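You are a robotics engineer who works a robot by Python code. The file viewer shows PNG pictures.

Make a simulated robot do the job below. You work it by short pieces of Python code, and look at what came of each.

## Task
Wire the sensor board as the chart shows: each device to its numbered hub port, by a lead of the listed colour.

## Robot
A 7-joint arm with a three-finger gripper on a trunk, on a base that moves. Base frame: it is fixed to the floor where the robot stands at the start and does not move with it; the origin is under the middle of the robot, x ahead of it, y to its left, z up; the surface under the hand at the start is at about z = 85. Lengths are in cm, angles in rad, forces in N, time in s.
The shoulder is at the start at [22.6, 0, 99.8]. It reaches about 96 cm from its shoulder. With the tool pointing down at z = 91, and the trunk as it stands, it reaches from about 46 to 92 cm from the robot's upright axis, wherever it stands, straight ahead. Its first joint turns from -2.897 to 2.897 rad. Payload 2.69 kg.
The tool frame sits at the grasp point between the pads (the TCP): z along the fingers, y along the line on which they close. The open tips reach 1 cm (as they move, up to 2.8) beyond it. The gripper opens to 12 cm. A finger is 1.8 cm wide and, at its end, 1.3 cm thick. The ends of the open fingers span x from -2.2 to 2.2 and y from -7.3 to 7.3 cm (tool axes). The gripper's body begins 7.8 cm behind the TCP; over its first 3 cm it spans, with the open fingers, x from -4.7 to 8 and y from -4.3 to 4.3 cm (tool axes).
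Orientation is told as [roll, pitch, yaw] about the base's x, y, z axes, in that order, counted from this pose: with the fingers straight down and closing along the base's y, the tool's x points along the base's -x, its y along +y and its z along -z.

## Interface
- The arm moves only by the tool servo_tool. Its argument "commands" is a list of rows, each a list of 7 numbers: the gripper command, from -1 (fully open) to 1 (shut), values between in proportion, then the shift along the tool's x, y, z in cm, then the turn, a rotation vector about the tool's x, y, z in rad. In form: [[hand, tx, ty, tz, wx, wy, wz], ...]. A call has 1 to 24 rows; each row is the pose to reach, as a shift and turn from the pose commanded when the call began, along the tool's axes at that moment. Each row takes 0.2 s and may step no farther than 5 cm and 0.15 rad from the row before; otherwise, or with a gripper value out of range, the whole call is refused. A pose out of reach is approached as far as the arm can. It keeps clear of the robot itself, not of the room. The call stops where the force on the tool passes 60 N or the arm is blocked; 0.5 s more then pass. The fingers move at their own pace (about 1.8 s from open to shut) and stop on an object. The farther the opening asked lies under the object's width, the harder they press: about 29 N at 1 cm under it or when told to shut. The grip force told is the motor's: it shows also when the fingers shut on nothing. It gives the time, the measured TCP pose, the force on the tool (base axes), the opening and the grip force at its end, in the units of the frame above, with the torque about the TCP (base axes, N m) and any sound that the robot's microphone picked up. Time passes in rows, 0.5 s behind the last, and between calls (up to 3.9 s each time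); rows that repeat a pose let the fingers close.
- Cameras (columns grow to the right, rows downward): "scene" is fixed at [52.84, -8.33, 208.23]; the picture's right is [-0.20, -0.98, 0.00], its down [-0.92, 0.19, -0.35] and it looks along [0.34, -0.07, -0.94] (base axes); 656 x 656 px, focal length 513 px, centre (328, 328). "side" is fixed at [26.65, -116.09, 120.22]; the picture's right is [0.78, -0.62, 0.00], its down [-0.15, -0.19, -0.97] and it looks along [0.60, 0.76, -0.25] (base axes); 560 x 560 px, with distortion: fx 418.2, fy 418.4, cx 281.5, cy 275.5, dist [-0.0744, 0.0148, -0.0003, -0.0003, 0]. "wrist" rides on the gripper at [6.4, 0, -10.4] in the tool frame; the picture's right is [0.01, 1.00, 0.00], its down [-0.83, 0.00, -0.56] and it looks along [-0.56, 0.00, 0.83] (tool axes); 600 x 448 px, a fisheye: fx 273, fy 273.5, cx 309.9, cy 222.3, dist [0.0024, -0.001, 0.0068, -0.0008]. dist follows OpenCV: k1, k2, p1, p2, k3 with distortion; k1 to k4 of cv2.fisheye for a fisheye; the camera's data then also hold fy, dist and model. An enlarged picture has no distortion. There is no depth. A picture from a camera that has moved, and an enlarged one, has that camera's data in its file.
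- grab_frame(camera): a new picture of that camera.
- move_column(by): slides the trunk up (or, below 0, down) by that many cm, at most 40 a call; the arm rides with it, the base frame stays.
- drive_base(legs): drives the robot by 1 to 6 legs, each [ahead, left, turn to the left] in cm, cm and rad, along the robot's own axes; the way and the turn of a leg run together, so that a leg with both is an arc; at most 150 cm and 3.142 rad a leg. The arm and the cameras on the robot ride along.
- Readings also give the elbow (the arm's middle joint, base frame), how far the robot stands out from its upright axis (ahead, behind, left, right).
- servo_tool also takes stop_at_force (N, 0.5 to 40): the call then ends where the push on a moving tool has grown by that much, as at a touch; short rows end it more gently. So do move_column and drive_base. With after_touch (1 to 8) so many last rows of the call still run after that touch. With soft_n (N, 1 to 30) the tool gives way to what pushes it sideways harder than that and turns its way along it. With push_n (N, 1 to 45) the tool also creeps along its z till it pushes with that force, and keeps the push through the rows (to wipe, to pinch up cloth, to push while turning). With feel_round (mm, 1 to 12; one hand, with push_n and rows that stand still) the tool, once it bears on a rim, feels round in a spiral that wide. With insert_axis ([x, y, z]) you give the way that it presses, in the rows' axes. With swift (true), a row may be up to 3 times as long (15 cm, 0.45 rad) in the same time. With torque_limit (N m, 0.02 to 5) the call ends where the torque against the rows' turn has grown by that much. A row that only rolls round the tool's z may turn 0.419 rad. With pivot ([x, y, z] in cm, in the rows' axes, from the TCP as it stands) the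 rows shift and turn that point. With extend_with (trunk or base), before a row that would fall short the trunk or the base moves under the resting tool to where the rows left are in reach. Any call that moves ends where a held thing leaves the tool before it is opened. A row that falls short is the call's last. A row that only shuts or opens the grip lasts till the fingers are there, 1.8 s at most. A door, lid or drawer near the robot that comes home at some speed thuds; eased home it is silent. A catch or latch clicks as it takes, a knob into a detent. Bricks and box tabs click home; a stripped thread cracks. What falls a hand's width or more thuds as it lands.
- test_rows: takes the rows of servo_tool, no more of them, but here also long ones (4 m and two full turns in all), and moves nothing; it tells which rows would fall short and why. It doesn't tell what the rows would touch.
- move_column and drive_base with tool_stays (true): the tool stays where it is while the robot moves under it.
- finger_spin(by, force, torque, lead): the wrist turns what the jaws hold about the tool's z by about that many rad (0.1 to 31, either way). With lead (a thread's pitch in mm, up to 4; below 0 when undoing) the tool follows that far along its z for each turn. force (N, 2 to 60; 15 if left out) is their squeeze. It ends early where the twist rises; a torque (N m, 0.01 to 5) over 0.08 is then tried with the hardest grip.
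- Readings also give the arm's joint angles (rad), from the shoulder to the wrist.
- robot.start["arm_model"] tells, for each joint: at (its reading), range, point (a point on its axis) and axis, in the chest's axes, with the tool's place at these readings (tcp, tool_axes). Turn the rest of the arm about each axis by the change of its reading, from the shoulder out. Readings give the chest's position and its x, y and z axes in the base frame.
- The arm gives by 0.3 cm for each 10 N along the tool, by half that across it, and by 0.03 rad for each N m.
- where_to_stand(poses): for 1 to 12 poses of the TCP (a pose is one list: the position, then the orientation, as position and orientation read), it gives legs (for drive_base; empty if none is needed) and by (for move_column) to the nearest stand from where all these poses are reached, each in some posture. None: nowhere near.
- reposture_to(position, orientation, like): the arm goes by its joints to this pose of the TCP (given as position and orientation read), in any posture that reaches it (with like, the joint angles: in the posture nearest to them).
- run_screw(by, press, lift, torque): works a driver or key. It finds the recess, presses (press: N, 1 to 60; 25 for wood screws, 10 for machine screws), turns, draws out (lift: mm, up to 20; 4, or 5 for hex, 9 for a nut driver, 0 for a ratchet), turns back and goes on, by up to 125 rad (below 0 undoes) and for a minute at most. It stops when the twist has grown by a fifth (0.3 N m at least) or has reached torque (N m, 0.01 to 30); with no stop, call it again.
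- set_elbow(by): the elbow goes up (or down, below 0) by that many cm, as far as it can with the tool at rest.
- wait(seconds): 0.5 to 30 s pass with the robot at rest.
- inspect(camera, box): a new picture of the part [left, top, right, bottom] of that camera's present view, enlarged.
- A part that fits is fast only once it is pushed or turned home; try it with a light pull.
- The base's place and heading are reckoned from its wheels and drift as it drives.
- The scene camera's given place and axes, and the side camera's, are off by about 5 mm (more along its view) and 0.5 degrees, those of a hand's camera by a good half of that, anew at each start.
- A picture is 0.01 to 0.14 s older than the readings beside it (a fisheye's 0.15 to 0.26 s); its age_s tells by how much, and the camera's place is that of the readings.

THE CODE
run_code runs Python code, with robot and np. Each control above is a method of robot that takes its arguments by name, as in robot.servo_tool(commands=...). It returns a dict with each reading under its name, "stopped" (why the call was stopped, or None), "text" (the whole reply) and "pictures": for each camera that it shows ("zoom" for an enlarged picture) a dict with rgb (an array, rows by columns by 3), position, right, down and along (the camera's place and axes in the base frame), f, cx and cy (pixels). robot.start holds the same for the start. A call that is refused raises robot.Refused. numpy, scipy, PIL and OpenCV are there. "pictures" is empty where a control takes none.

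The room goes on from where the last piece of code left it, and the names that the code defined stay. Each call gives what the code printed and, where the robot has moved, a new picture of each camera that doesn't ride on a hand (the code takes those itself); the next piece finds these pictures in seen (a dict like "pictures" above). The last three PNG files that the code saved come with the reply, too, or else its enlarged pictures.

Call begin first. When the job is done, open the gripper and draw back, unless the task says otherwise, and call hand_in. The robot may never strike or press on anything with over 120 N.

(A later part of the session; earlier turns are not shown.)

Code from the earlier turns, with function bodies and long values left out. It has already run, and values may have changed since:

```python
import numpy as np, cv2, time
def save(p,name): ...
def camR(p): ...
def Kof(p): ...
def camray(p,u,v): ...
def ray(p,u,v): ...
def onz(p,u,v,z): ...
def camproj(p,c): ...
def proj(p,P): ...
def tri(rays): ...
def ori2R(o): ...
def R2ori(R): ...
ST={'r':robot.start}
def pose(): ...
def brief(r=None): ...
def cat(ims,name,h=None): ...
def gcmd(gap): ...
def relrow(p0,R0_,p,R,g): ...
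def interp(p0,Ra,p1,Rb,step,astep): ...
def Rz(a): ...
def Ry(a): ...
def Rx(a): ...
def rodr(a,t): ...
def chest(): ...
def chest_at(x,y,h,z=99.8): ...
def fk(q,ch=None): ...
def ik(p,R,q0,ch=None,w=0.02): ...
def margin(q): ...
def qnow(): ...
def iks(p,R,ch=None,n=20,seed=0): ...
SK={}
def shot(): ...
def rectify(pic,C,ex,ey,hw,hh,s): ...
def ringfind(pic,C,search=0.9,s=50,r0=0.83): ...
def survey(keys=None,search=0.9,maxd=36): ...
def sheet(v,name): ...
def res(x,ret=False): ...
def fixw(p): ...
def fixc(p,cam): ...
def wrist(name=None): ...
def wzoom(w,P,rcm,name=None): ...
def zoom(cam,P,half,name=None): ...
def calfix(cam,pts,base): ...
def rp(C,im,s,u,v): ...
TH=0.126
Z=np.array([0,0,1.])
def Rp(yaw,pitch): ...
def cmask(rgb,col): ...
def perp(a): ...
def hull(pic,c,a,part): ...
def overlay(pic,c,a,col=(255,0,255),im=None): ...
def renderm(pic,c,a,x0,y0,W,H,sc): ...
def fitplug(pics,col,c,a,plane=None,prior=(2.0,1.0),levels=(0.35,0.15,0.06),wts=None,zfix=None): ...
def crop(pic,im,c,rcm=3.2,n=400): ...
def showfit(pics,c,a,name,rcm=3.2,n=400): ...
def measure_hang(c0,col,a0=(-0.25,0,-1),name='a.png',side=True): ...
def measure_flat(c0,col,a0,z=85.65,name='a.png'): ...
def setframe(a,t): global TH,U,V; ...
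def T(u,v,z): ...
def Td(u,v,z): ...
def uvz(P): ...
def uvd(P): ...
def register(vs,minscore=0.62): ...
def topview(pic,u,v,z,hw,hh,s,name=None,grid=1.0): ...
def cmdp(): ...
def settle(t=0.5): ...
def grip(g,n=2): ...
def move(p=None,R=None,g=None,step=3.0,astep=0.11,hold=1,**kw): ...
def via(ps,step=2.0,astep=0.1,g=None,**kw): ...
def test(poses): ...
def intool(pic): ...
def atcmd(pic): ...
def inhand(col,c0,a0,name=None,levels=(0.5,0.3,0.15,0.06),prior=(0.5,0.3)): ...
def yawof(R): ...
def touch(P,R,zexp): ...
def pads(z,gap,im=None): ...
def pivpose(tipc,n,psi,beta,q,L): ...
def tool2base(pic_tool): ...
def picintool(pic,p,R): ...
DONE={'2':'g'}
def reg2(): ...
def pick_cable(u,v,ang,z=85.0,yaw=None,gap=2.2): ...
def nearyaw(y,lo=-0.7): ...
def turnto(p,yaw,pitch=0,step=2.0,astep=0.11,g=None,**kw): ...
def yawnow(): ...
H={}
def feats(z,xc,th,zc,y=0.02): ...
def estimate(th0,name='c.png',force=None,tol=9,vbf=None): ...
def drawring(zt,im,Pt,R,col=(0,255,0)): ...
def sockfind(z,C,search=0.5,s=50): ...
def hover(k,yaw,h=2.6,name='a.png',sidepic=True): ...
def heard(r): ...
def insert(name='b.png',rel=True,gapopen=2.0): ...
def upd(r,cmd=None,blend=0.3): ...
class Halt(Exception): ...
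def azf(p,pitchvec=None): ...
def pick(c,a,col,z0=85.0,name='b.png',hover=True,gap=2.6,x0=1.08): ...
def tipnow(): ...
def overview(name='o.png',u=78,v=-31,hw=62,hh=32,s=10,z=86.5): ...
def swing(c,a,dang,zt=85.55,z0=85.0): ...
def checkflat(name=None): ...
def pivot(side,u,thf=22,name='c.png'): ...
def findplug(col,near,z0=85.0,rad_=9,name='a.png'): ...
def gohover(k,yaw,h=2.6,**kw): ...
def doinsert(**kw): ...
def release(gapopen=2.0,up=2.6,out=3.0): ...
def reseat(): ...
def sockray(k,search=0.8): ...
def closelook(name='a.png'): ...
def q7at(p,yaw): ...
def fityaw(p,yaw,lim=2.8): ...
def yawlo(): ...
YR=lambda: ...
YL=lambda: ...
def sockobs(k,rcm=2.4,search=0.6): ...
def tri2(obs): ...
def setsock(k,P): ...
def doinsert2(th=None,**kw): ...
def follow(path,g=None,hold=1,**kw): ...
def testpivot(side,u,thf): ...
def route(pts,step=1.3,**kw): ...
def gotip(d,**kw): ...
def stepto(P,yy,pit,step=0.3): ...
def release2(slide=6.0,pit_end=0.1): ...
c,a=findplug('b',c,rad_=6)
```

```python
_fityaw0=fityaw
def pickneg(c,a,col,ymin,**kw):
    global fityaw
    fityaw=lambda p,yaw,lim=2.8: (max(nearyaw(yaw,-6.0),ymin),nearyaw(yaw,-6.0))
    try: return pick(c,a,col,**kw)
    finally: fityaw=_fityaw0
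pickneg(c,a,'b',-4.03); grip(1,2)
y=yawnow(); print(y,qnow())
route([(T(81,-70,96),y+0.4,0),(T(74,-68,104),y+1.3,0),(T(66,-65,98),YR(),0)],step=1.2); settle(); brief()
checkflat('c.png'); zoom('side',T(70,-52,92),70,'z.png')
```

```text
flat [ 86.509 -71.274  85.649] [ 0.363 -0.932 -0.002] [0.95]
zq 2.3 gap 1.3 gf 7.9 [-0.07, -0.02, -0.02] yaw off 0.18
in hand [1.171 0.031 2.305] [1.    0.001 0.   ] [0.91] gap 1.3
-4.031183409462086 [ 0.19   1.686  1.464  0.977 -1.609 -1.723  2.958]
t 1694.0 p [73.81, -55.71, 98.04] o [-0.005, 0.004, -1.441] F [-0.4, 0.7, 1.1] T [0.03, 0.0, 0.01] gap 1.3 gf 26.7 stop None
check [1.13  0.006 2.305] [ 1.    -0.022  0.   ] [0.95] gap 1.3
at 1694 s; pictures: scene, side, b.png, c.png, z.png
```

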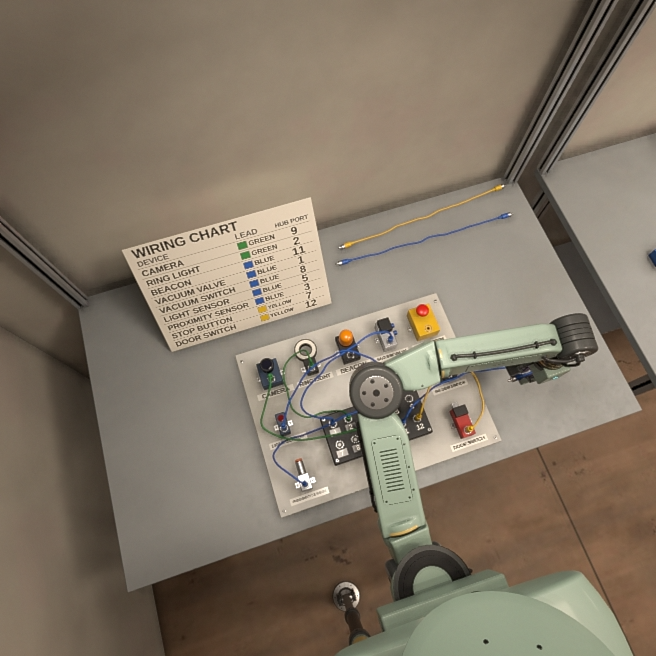

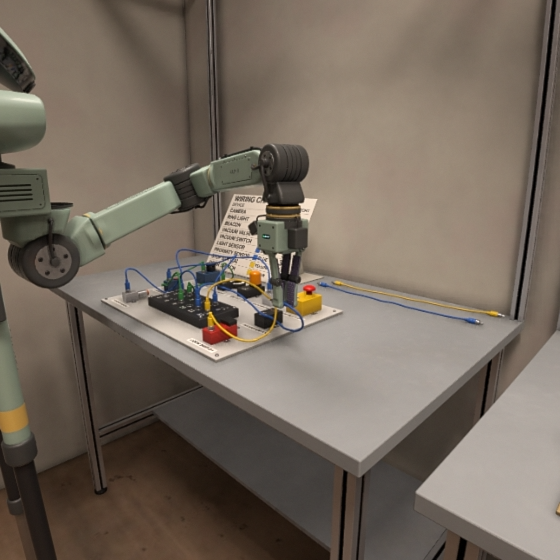

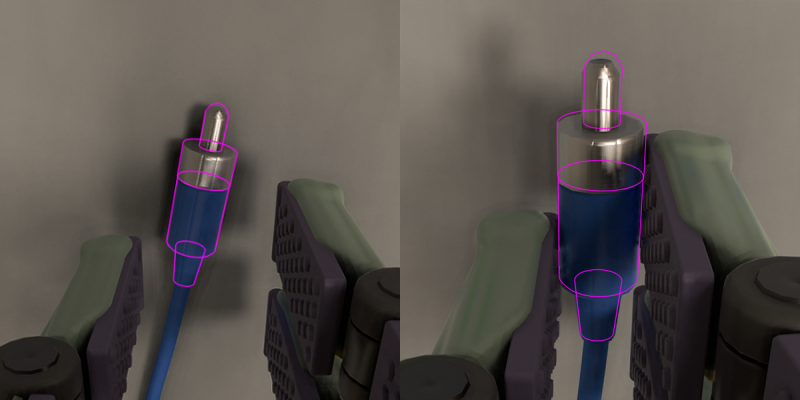

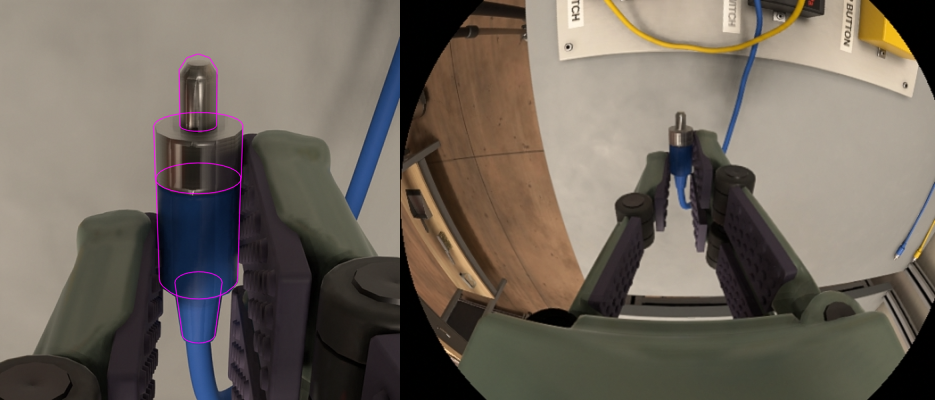

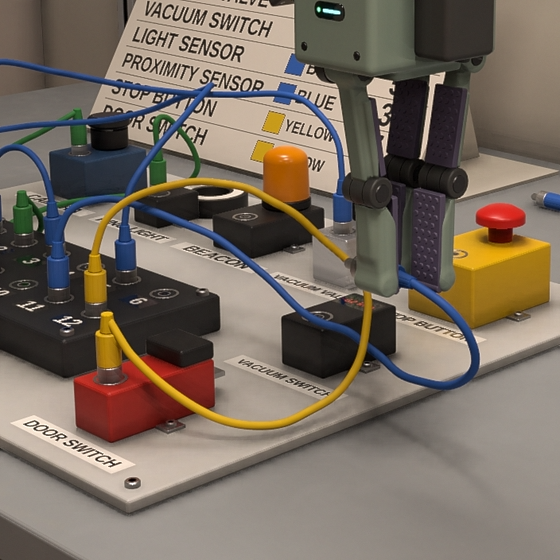

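```python
route([(T(74,-69,97),YR(),0),(T(86,-68,94),YR(),0),(T(91,-64,97),YR(),0)],step=1.2); settle()
a1=zoom('side',T(76,-54,92),60); a2=zoom('scene',T(76,-54,90),60)
route([(T(86,-66,94),YR(),0),(T(80.5,-64.5,92),YR(),0)],step=1.0); settle()
cat([a1,a2,zoom('side',T(76,-54,92),60)],'a.png',600); checkflat('c.png')
```

```text
check [1.127 0.013 2.305] [ 1.    -0.016  0.   ] [0.94] gap 1.35
at 1705 s; pictures: scene, side, a.png, c.png
```

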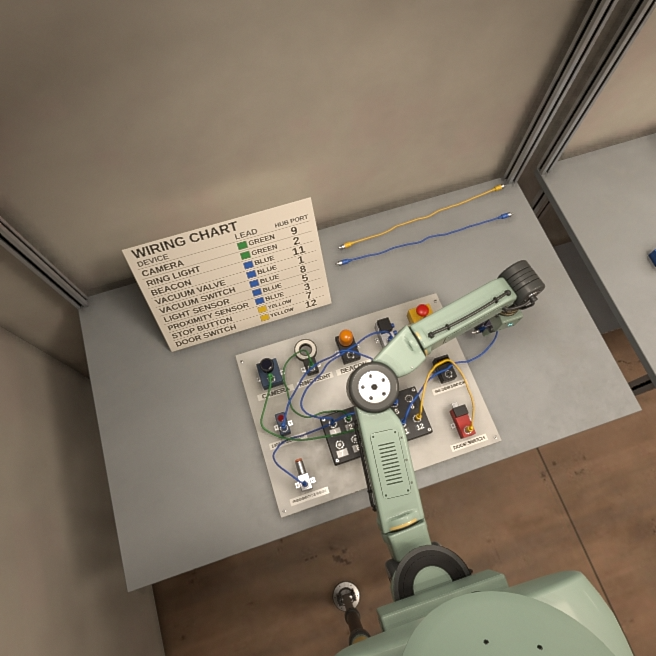

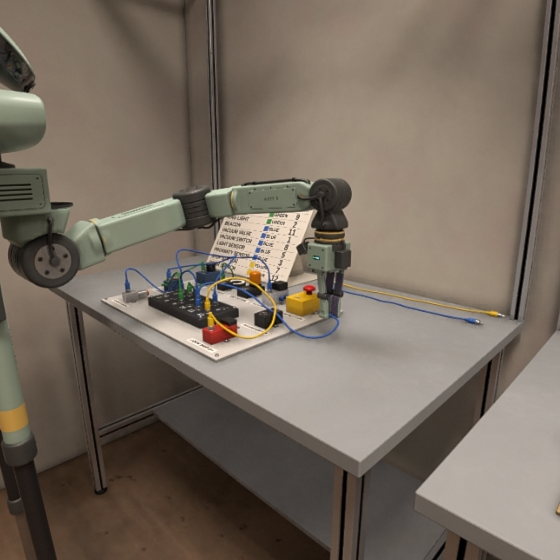

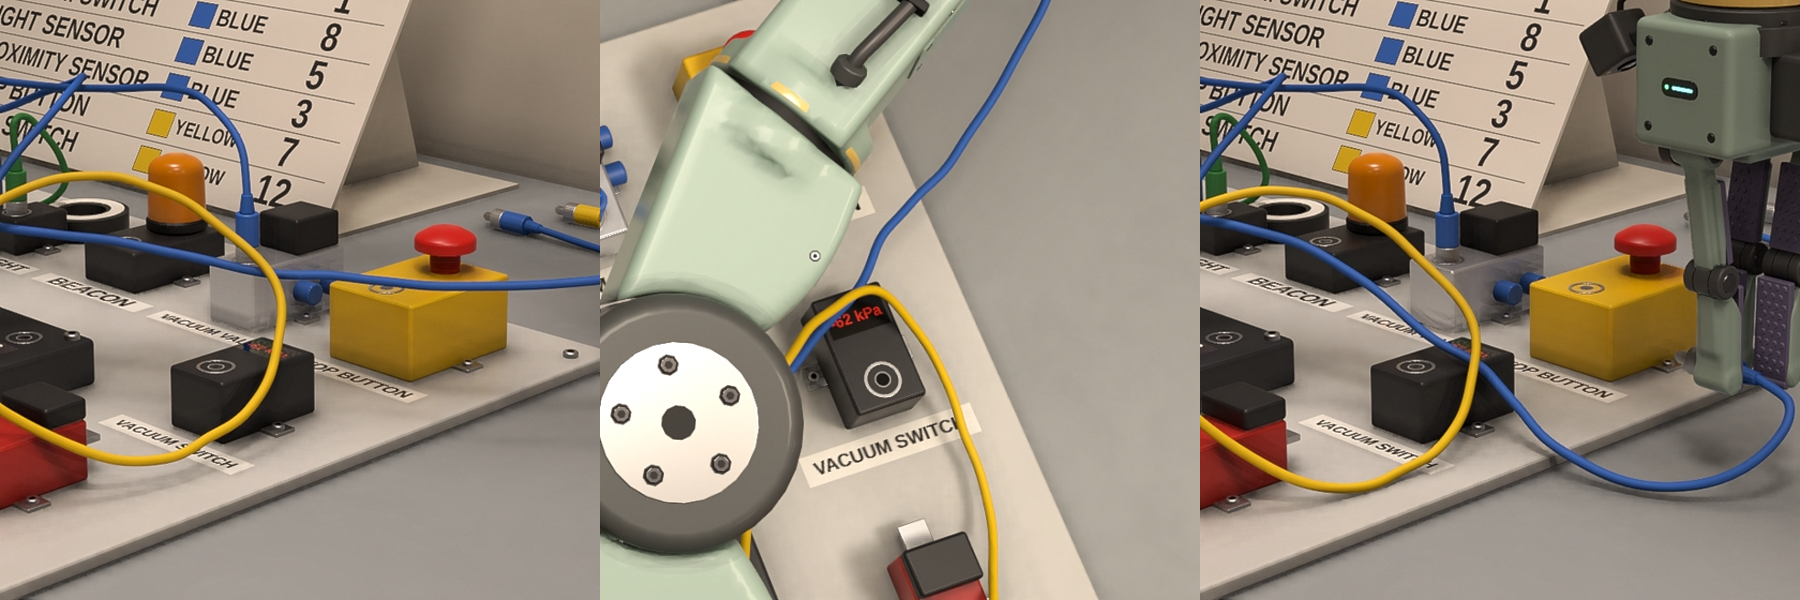

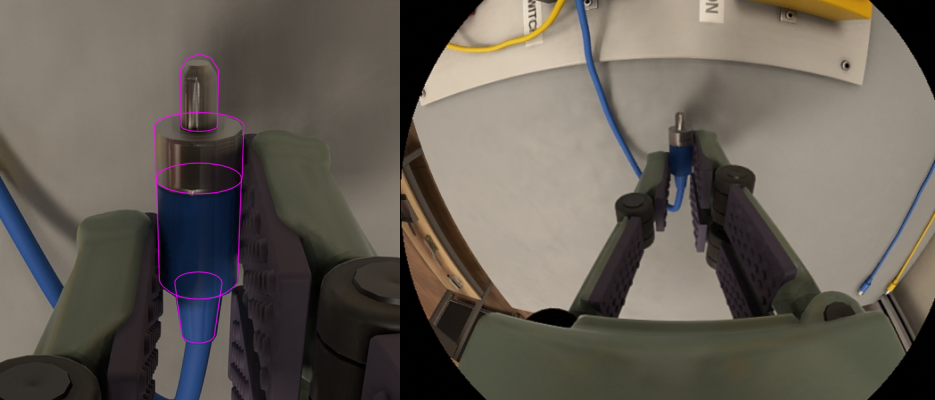

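```python
print(testpivot('R',79.8,18))
pivot('R',79.8,thf=18); brief()
zoom('side',T(76,-54,92),60,'z.png')
```

```text
every row is in reach
check [1.113 0.011 2.305] [ 1.    -0.022  0.   ] [0.91] gap 1.26
pivot F [0.6, -5.4, 1.1] [0.5, -1.1, -0.3]
gap 1.3 16.4
boundary 247.5 cone base 373.5 theta meas 12.6 used 12.6 c [0.864 0.02  2.562] tip [1.365 0.02  4.806]
t 1720.1 p [86.66, -48.2, 94.25] o [-0.003, -0.31, -1.44] F [-0.4, -0.4, -0.1] T [0.02, 0.0, 0.01] gap 1.3 gf 16.4 stop None
at 1720 s; pictures: scene, side, b2.png, c.png, z.png
```

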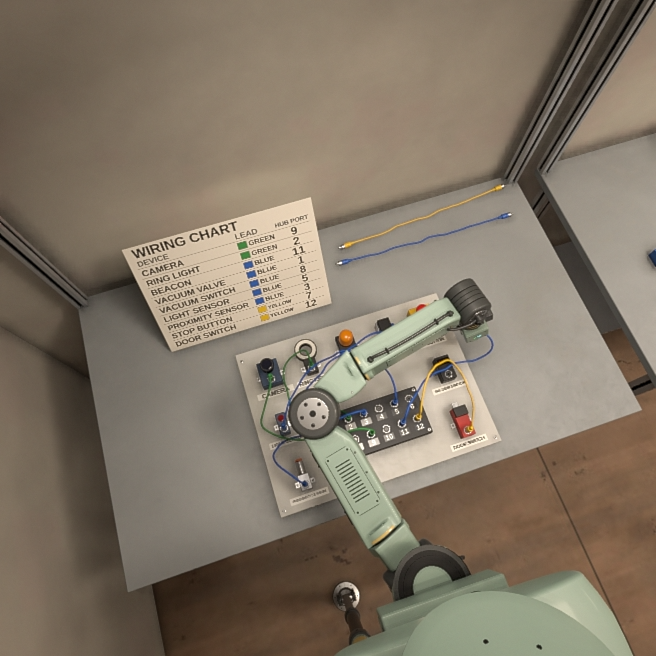

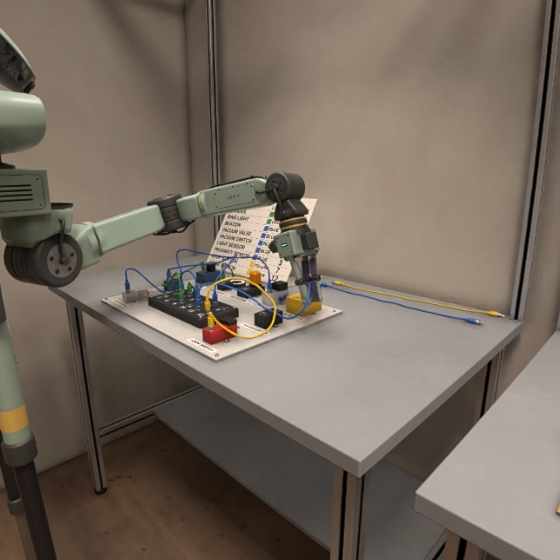

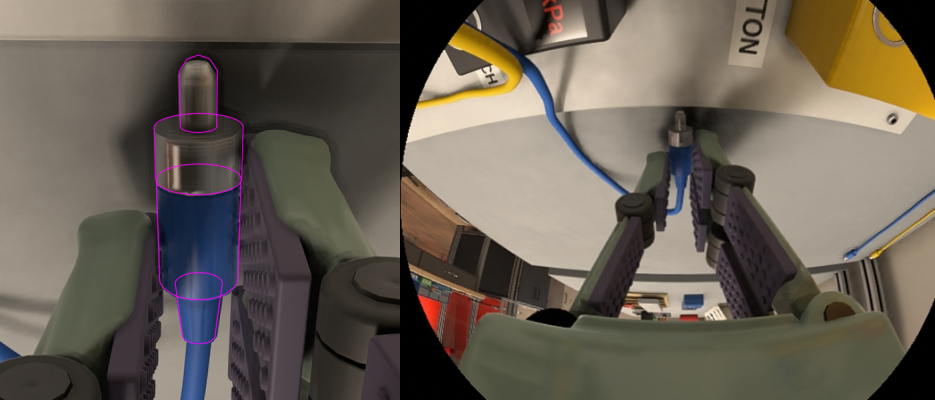

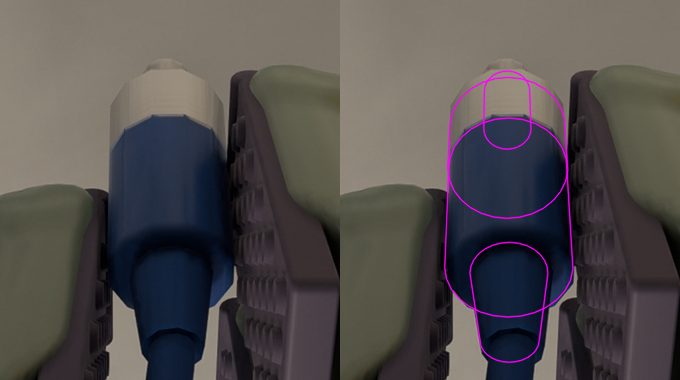

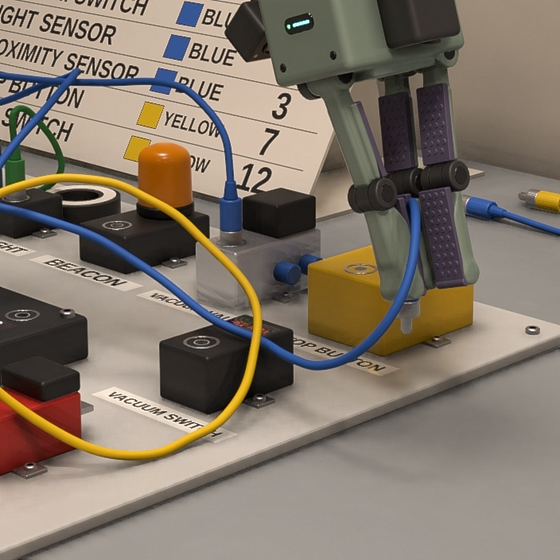

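```python
YBc=-3.45
route([(T(82,-59,102),YR(),-0.1),(T(91,-48,109),YR()-0.7,0)],step=1.2,stop_at_force=7); settle()
a1=zoom('side',T(78,-42,98),70)
route([(T(90,-33,110),YBc+0.5,0),(T(88.5,-32.5,107),YBc,-0.1)],step=1.2,stop_at_force=7); settle(); print(qnow())
cat([a1,zoom('side',T(78,-36,98),60),wrist()],'a.png',560)
```

```text
[-0.621  1.913  1.276  1.314 -1.888 -2.019  2.744]
at 1740 s; pictures: scene, side, a.png
```

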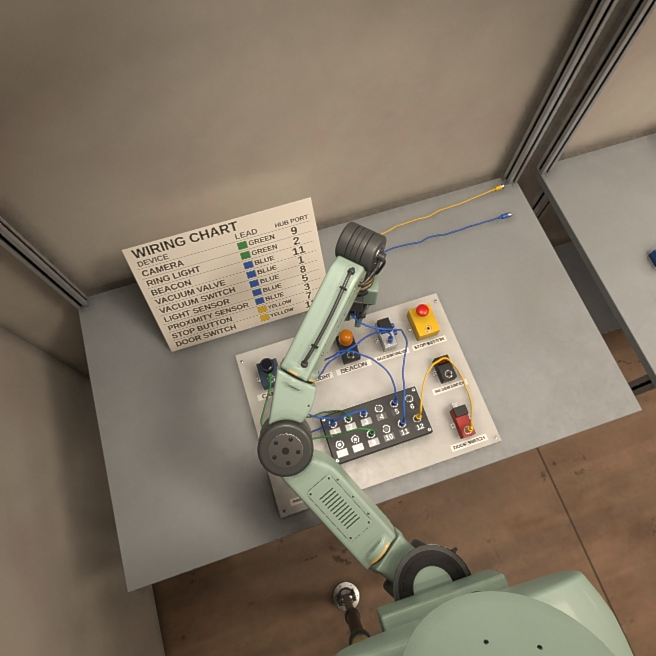

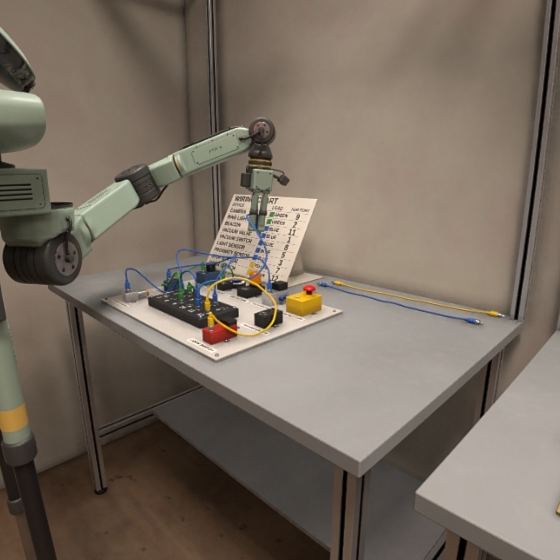

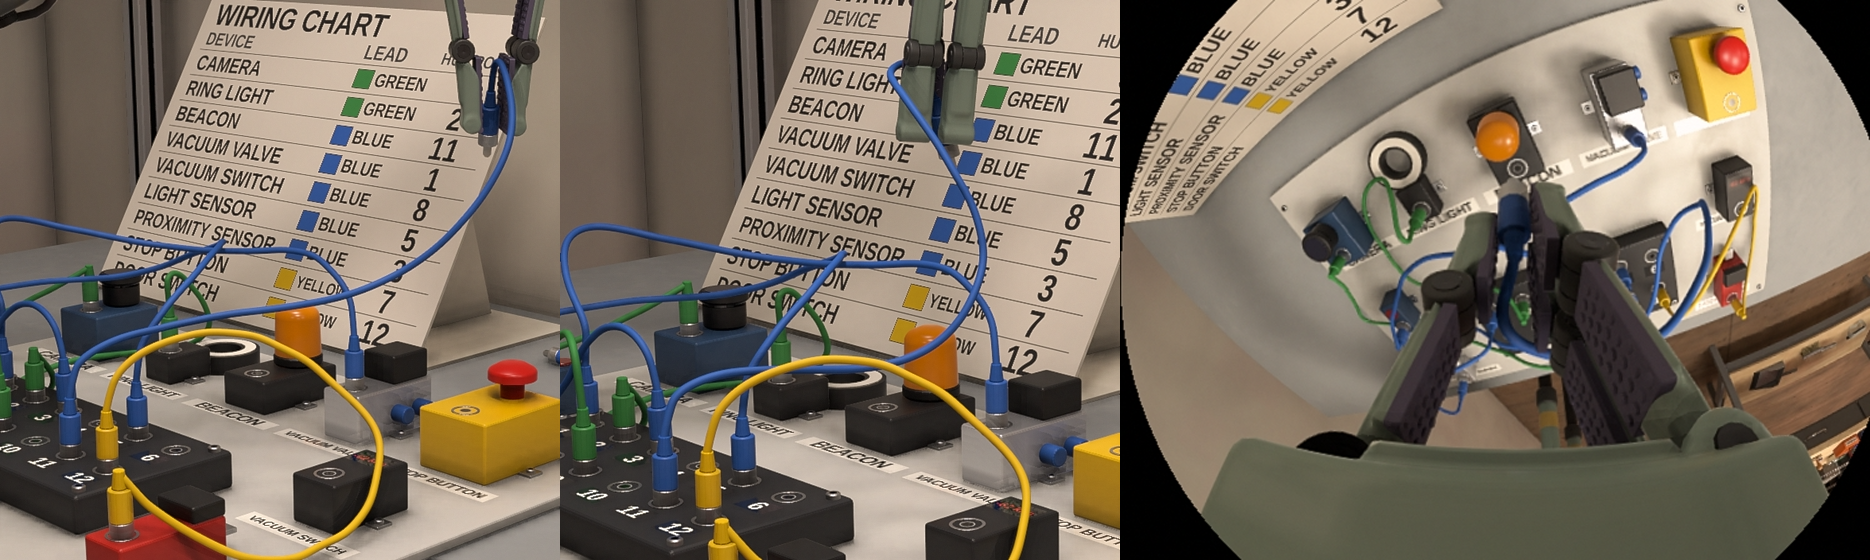

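```python
route([(T(90,-26,109),YBc+0.5,0.02),(T(88,-14,110),YBc+0.9,0.02)],step=1.2,stop_at_force=7); settle(); print(qnow())
a1=zoom('side',T(78,-30,98),60)
route([(T(86,-22,108),YBc+0.5,0.0),(T(88.5,-31.5,105),YBc,-0.08)],step=1.2,stop_at_force=7); settle(); print(qnow())
cat([a1,zoom('side',T(78,-36,98),60),wrist()],'a.png',560)
```

```text
[-1.002  1.972  1.25   1.318 -1.888 -1.944  2.211]
[-0.672  1.892  1.29   1.382 -1.883 -1.967  2.744]
at 1758 s; pictures: scene, side, a.png
```

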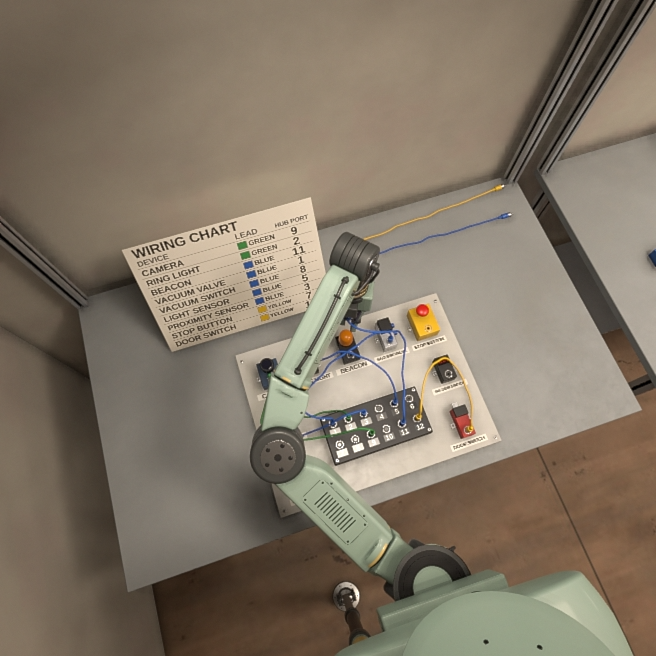

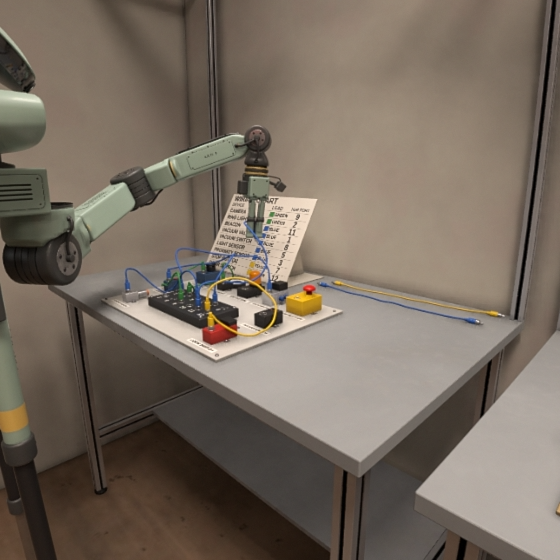

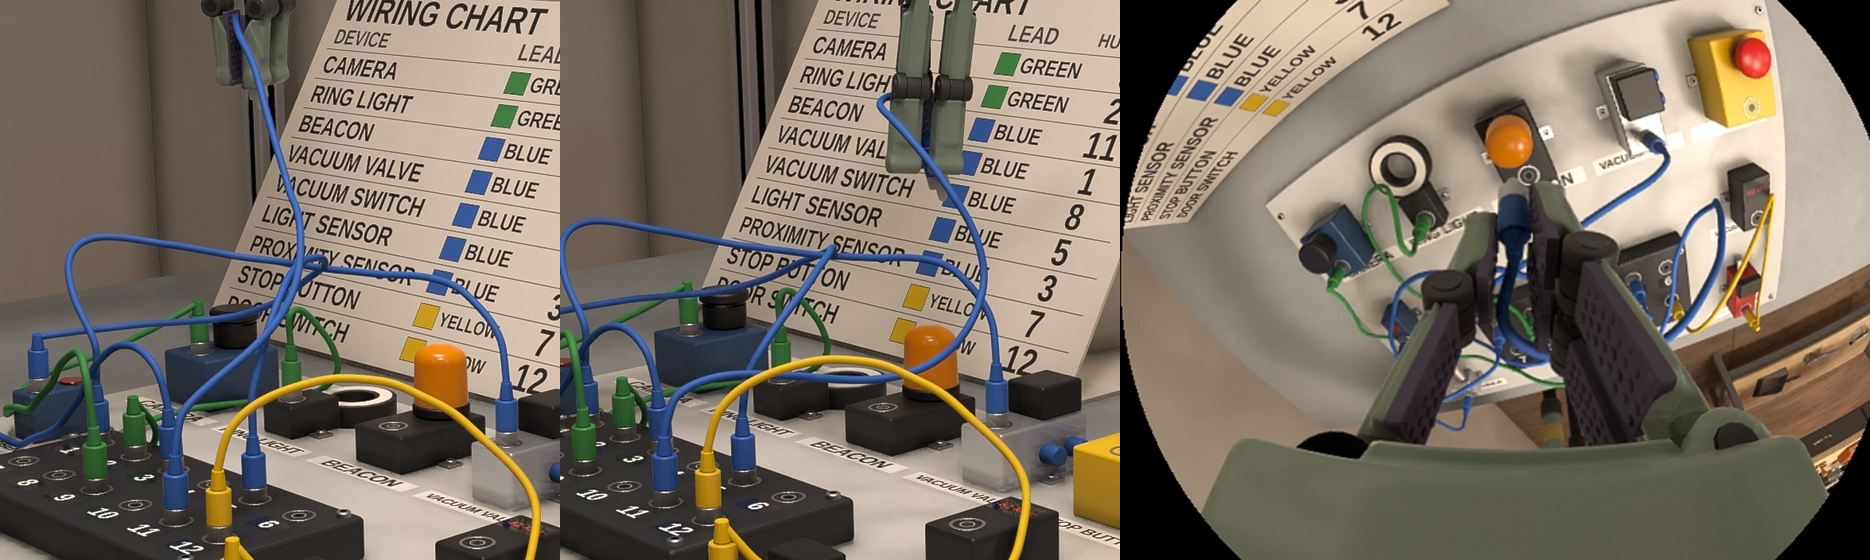

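```python
route([(T(85,-31,106.5),YBc,-0.02)],step=1.0,stop_at_force=7); settle(0.6)
ob=sockobs('beacon'); print(uvz(SK['beacon']))
w=wrist(); zw=wzoom(w,SK['beacon']+Td(2,0,2),7)
estimate(12.6,tol=5,name=None)
cat([ob[0],zw,zoom('side',SK['beacon']+Z*6,30)],'a.png',560)
```

```text
beacon off [-0.008 -0.059  0.   ] score 0.89
[ 84.947 -31.441  88.281]
boundary 246.5 cone base 381.5 theta meas 16.5 used 16.5 c [0.873 0.02  2.557] tip [1.526 0.02  4.762]
at 1761 s; pictures: scene, side, a.png
```

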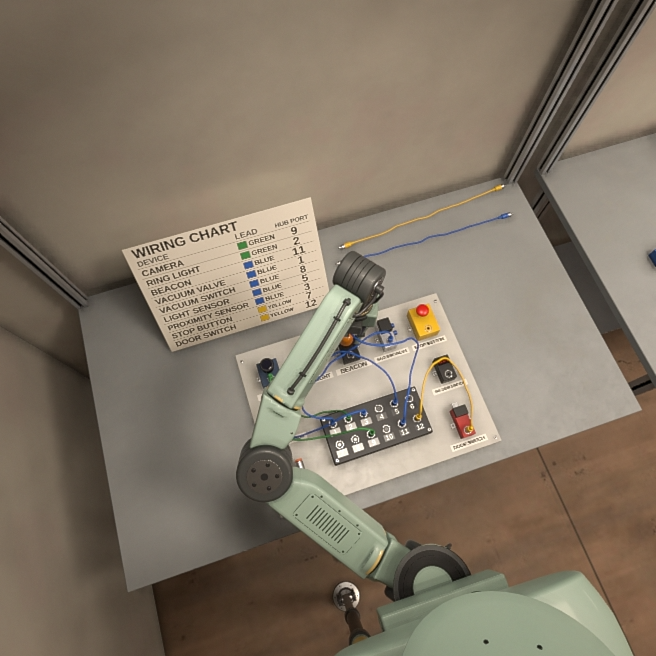

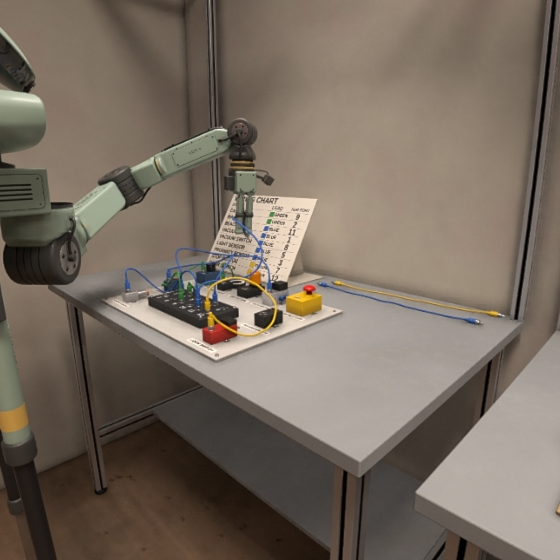

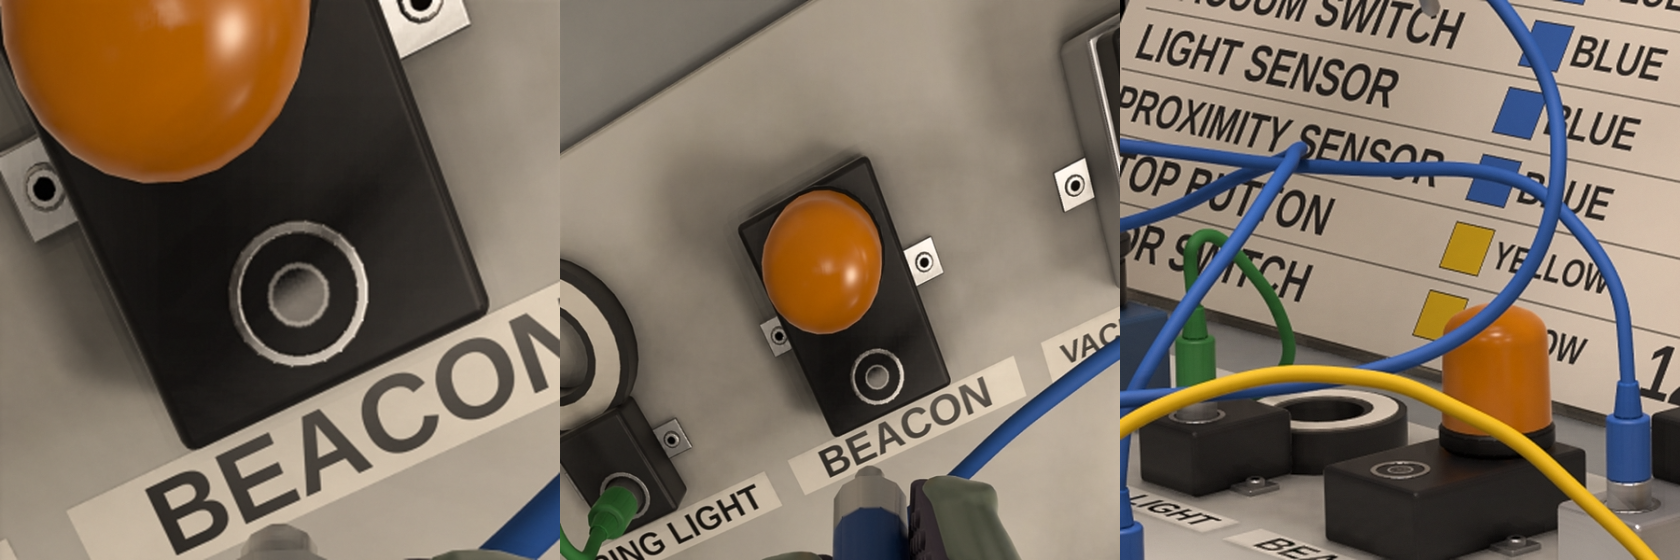

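```python
grip(1,2); estimate(15,tol=4,name='c.png')
Ri=Rp(YBc,-H['th']); tip=H['tip']+[0.1,-0.02,0]; tgt=ob[1].copy()
route([(tgt+Td(3.0,-0.8,13)-Ri@tip,YBc,-0.06),(tgt+Td(3.0,-0.8,6.6)-Ri@tip,YBc,-H['th']),(tgt+Td(-1.0,0,5.5)-Ri@tip,YBc,-H['th']),(tgt+Td(0,0,3.0)-Ri@tip,YBc,-H['th'])],step=0.6,stop_at_force=5.5)
r,F,dep=gotip(0.6,step=0.4,stop_at_force=5); settle(); print(qnow())
H.update(k='beacon',tgt=tgt,Ri=Ri)
cat([zoom('side',SK['beacon']+Z*0.8,8),zoom('side',SK['beacon']+Z*6,30),wrist()],'a.png',560)
```

```text
boundary 246.5 cone base 381.5 theta meas 16.5 used 16.5 c [0.873 0.02  2.557] tip [1.526 0.02  4.762]
  d 0.6 tip 0.52 F [-0.   0.2 -0.5] [] None
[-0.686  1.868  1.553  1.525 -1.99  -1.862  2.69 ]
at 1772 s; pictures: scene, side, c.png, a.png
```

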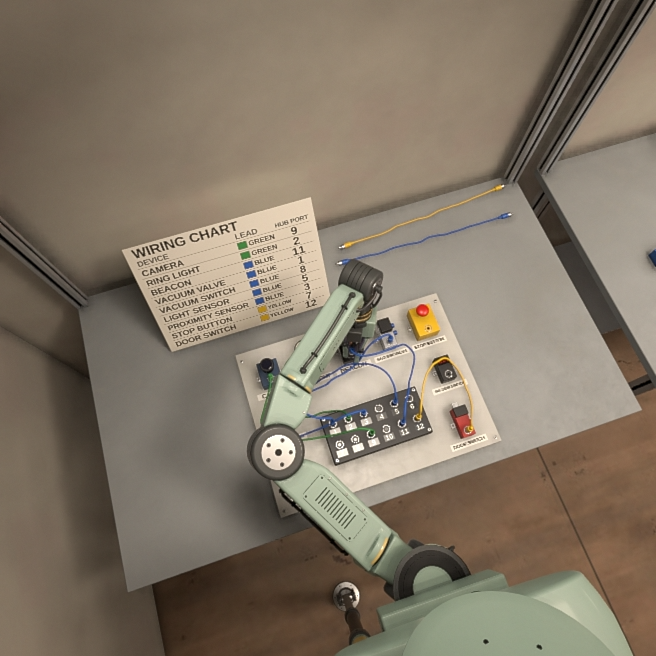

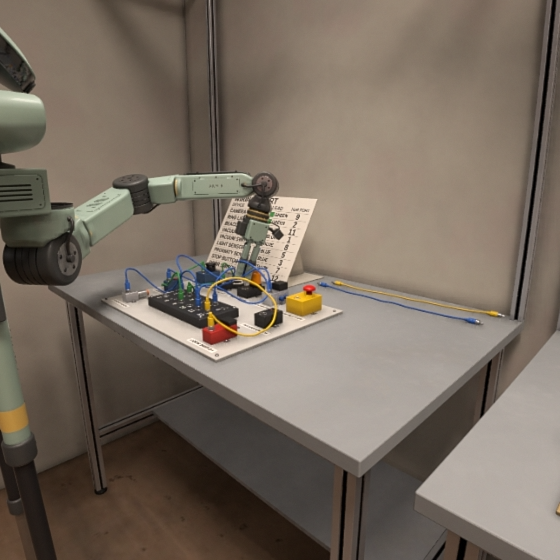

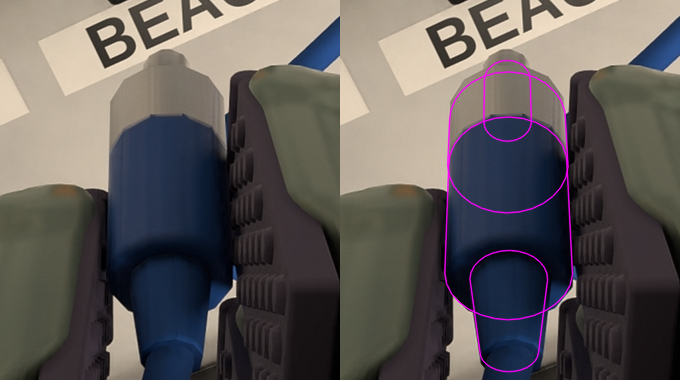

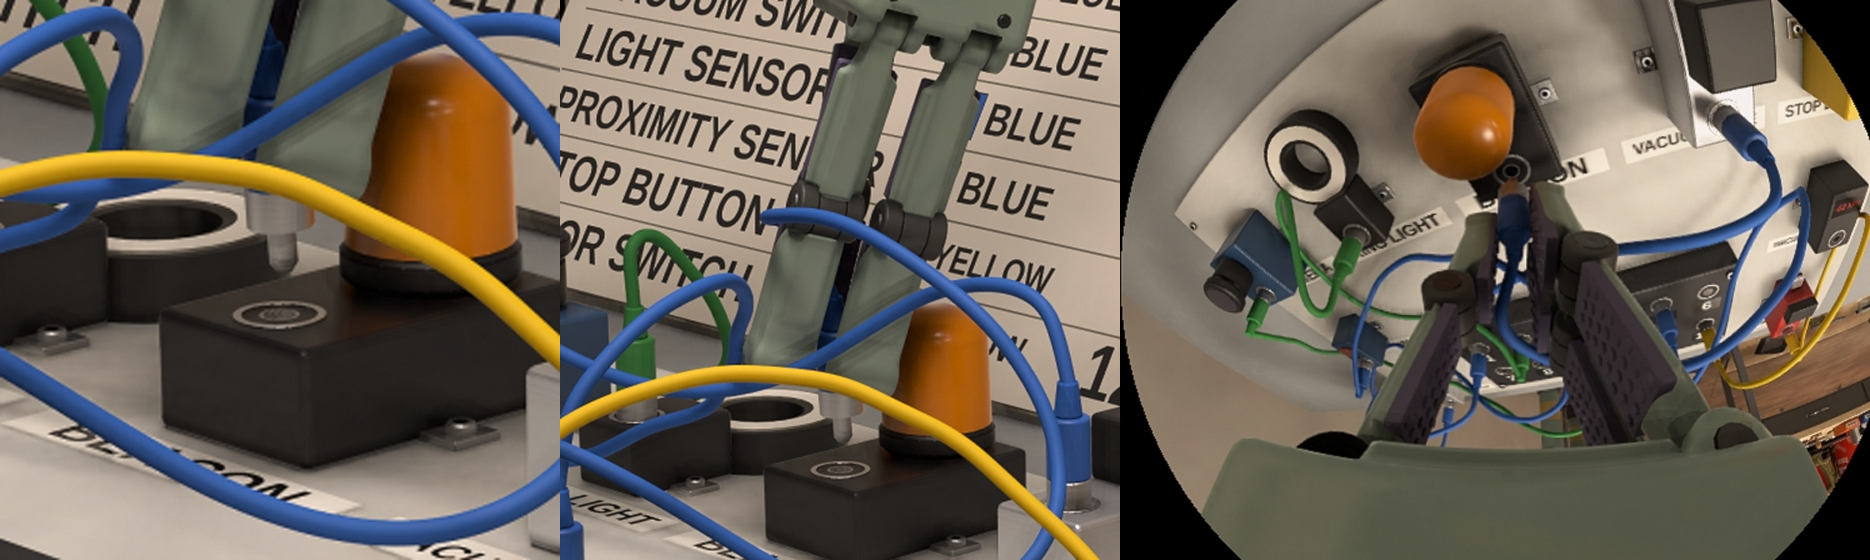

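```python
closelook('z.png')
xh=Rz(YBc)@np.array([-1.,0,0])
H['tgt']=tgt-xh*0.16
ok=doinsert2(th=17.5,rel=False); print(qnow())
```

```text
boundary 246.5 cone base 383.5 theta meas 17.4 used 17.5 c [0.873 0.02  2.556] tip [1.565 0.02  4.749]
  d 0.35 tip 0.4 F [ 0.3  0.  -0.3] []
  d -0.45 tip -0.35 F [0.7 1.  1.3] []
  d -1.0 tip -0.67 F [1.  2.6 7.1] []
  d -1.55 tip -1.09 F [0.8 0.5 8.2] ['heard: snap']
  d -1.9 tip -1.13 F [ 0.9  1.1 16.4] []
  d -1.17 tip -1.13 F [ 1.   0.7 -1.8] []
snap pull -1.8 depth -1.13 lateral fix [0.026 0.064]
  d -1.4 tip -1.13 F [ 2.7 -0.2  1.8] []
OK {'2': 'g', 'ring': 'g', '1': 'b', 'valve': 'b', '3': 'b', 'prox': 'b', '12': 'y', 'door': 'y', '5': 'b', 'light': 'b', 'cam': 'g', '9': 'g', '11': 'b'}
[-0.682  1.841  1.576  1.529 -1.97  -1.85   2.69 ]
at 1782 s; pictures: scene, side, z.png, b.png
```

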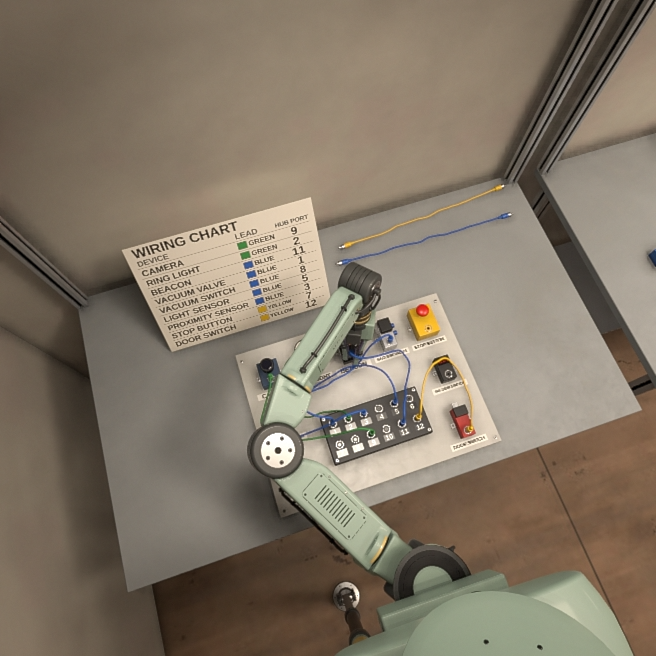

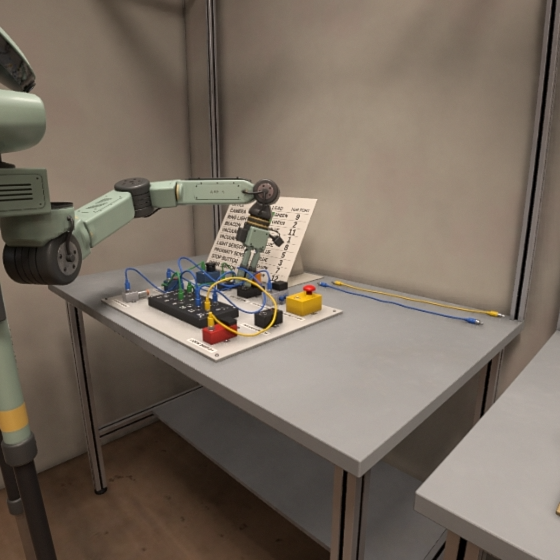

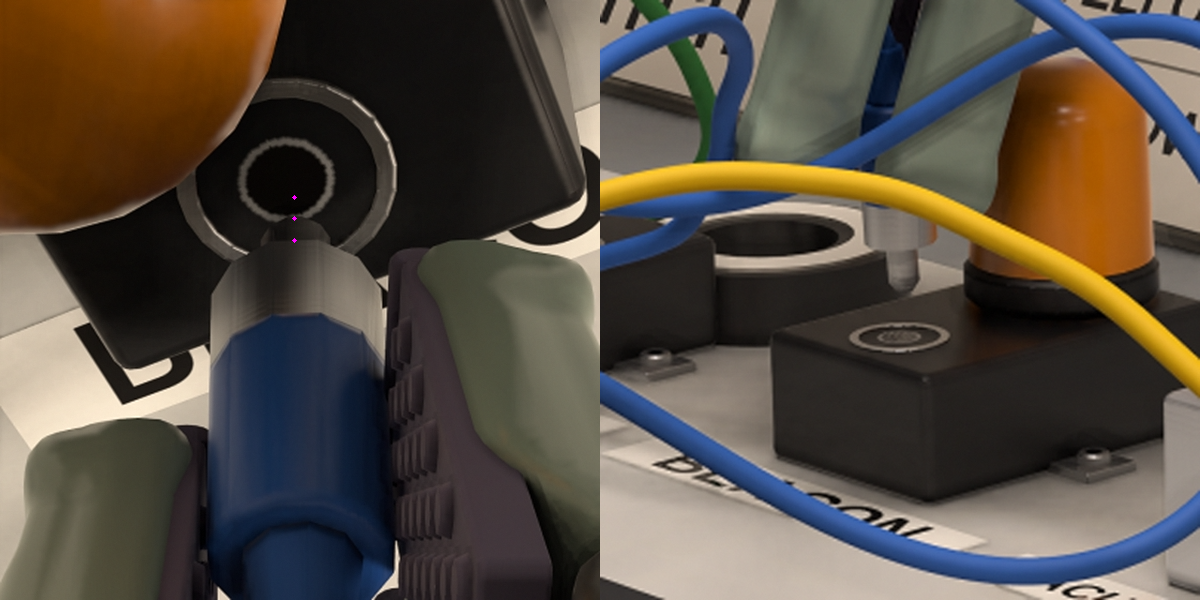

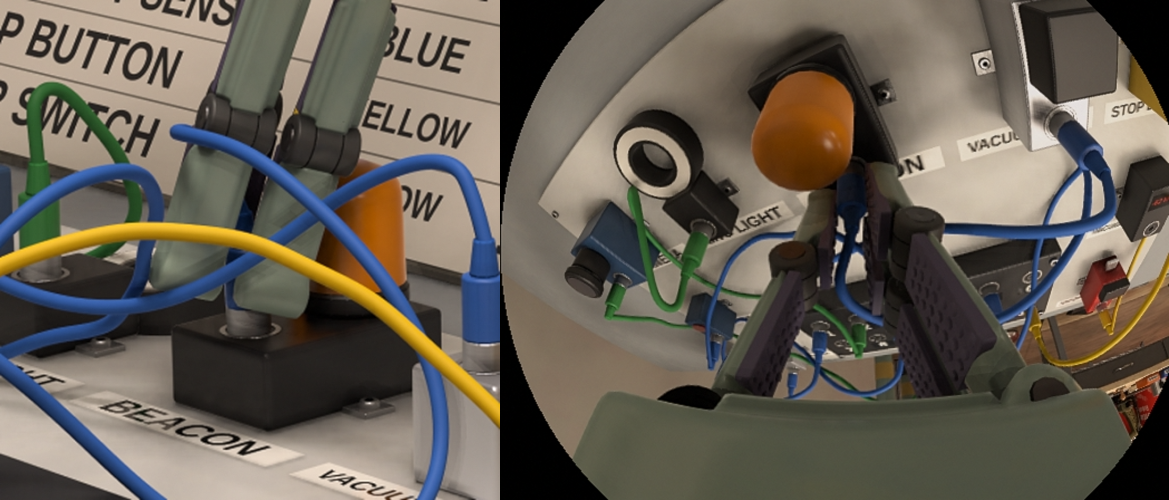

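```python
def liftoff(up=5.0,gap=1.65,more=8):
    DONE[H['k']]=H['col']; grip(gcmd(gap),3); ST['noblend']=False; ST['cmd']=pose(); y=yawnow(); p=cmdp()[0]; pit=np.arcsin(cmdp()[1][2,0])
    for dz,pi_,st in [(1.5,pit,0.3),(3.0,pit,0.3),(up,pit,0.3),(up+2.5,pit*0.6,0.4),(up+more,0,0.7)]:
        r=turnto(p+Z*dz,y,pi_,step=st,astep=0.04,stop_at_force=5.5,hold=2); F=np.array(r.get('mean force',r['force']))
        if r['stopped'] or np.linalg.norm(F)>1.5: print(dz,F); raise Halt('snag')
liftoff(); print(DONE)
route([(T(84,-50,108),YR()-0.5,0),(T(76,-72,104),YR(),0)],step=2.2,g=gcmd(4)); settle()
cat([zoom('side',T(76,-34,92),62),zoom('scene',T(76,-32,90),110)],'a.png',800)
```

```text
{'2': 'g', 'ring': 'g', '1': 'b', 'valve': 'b', '3': 'b', 'prox': 'b', '12': 'y', 'door': 'y', '5': 'b', 'light': 'b', 'cam': 'g', '9': 'g', '11': 'b', 'beacon': 'b'}
at 1800 s; pictures: scene, side, a.png
```

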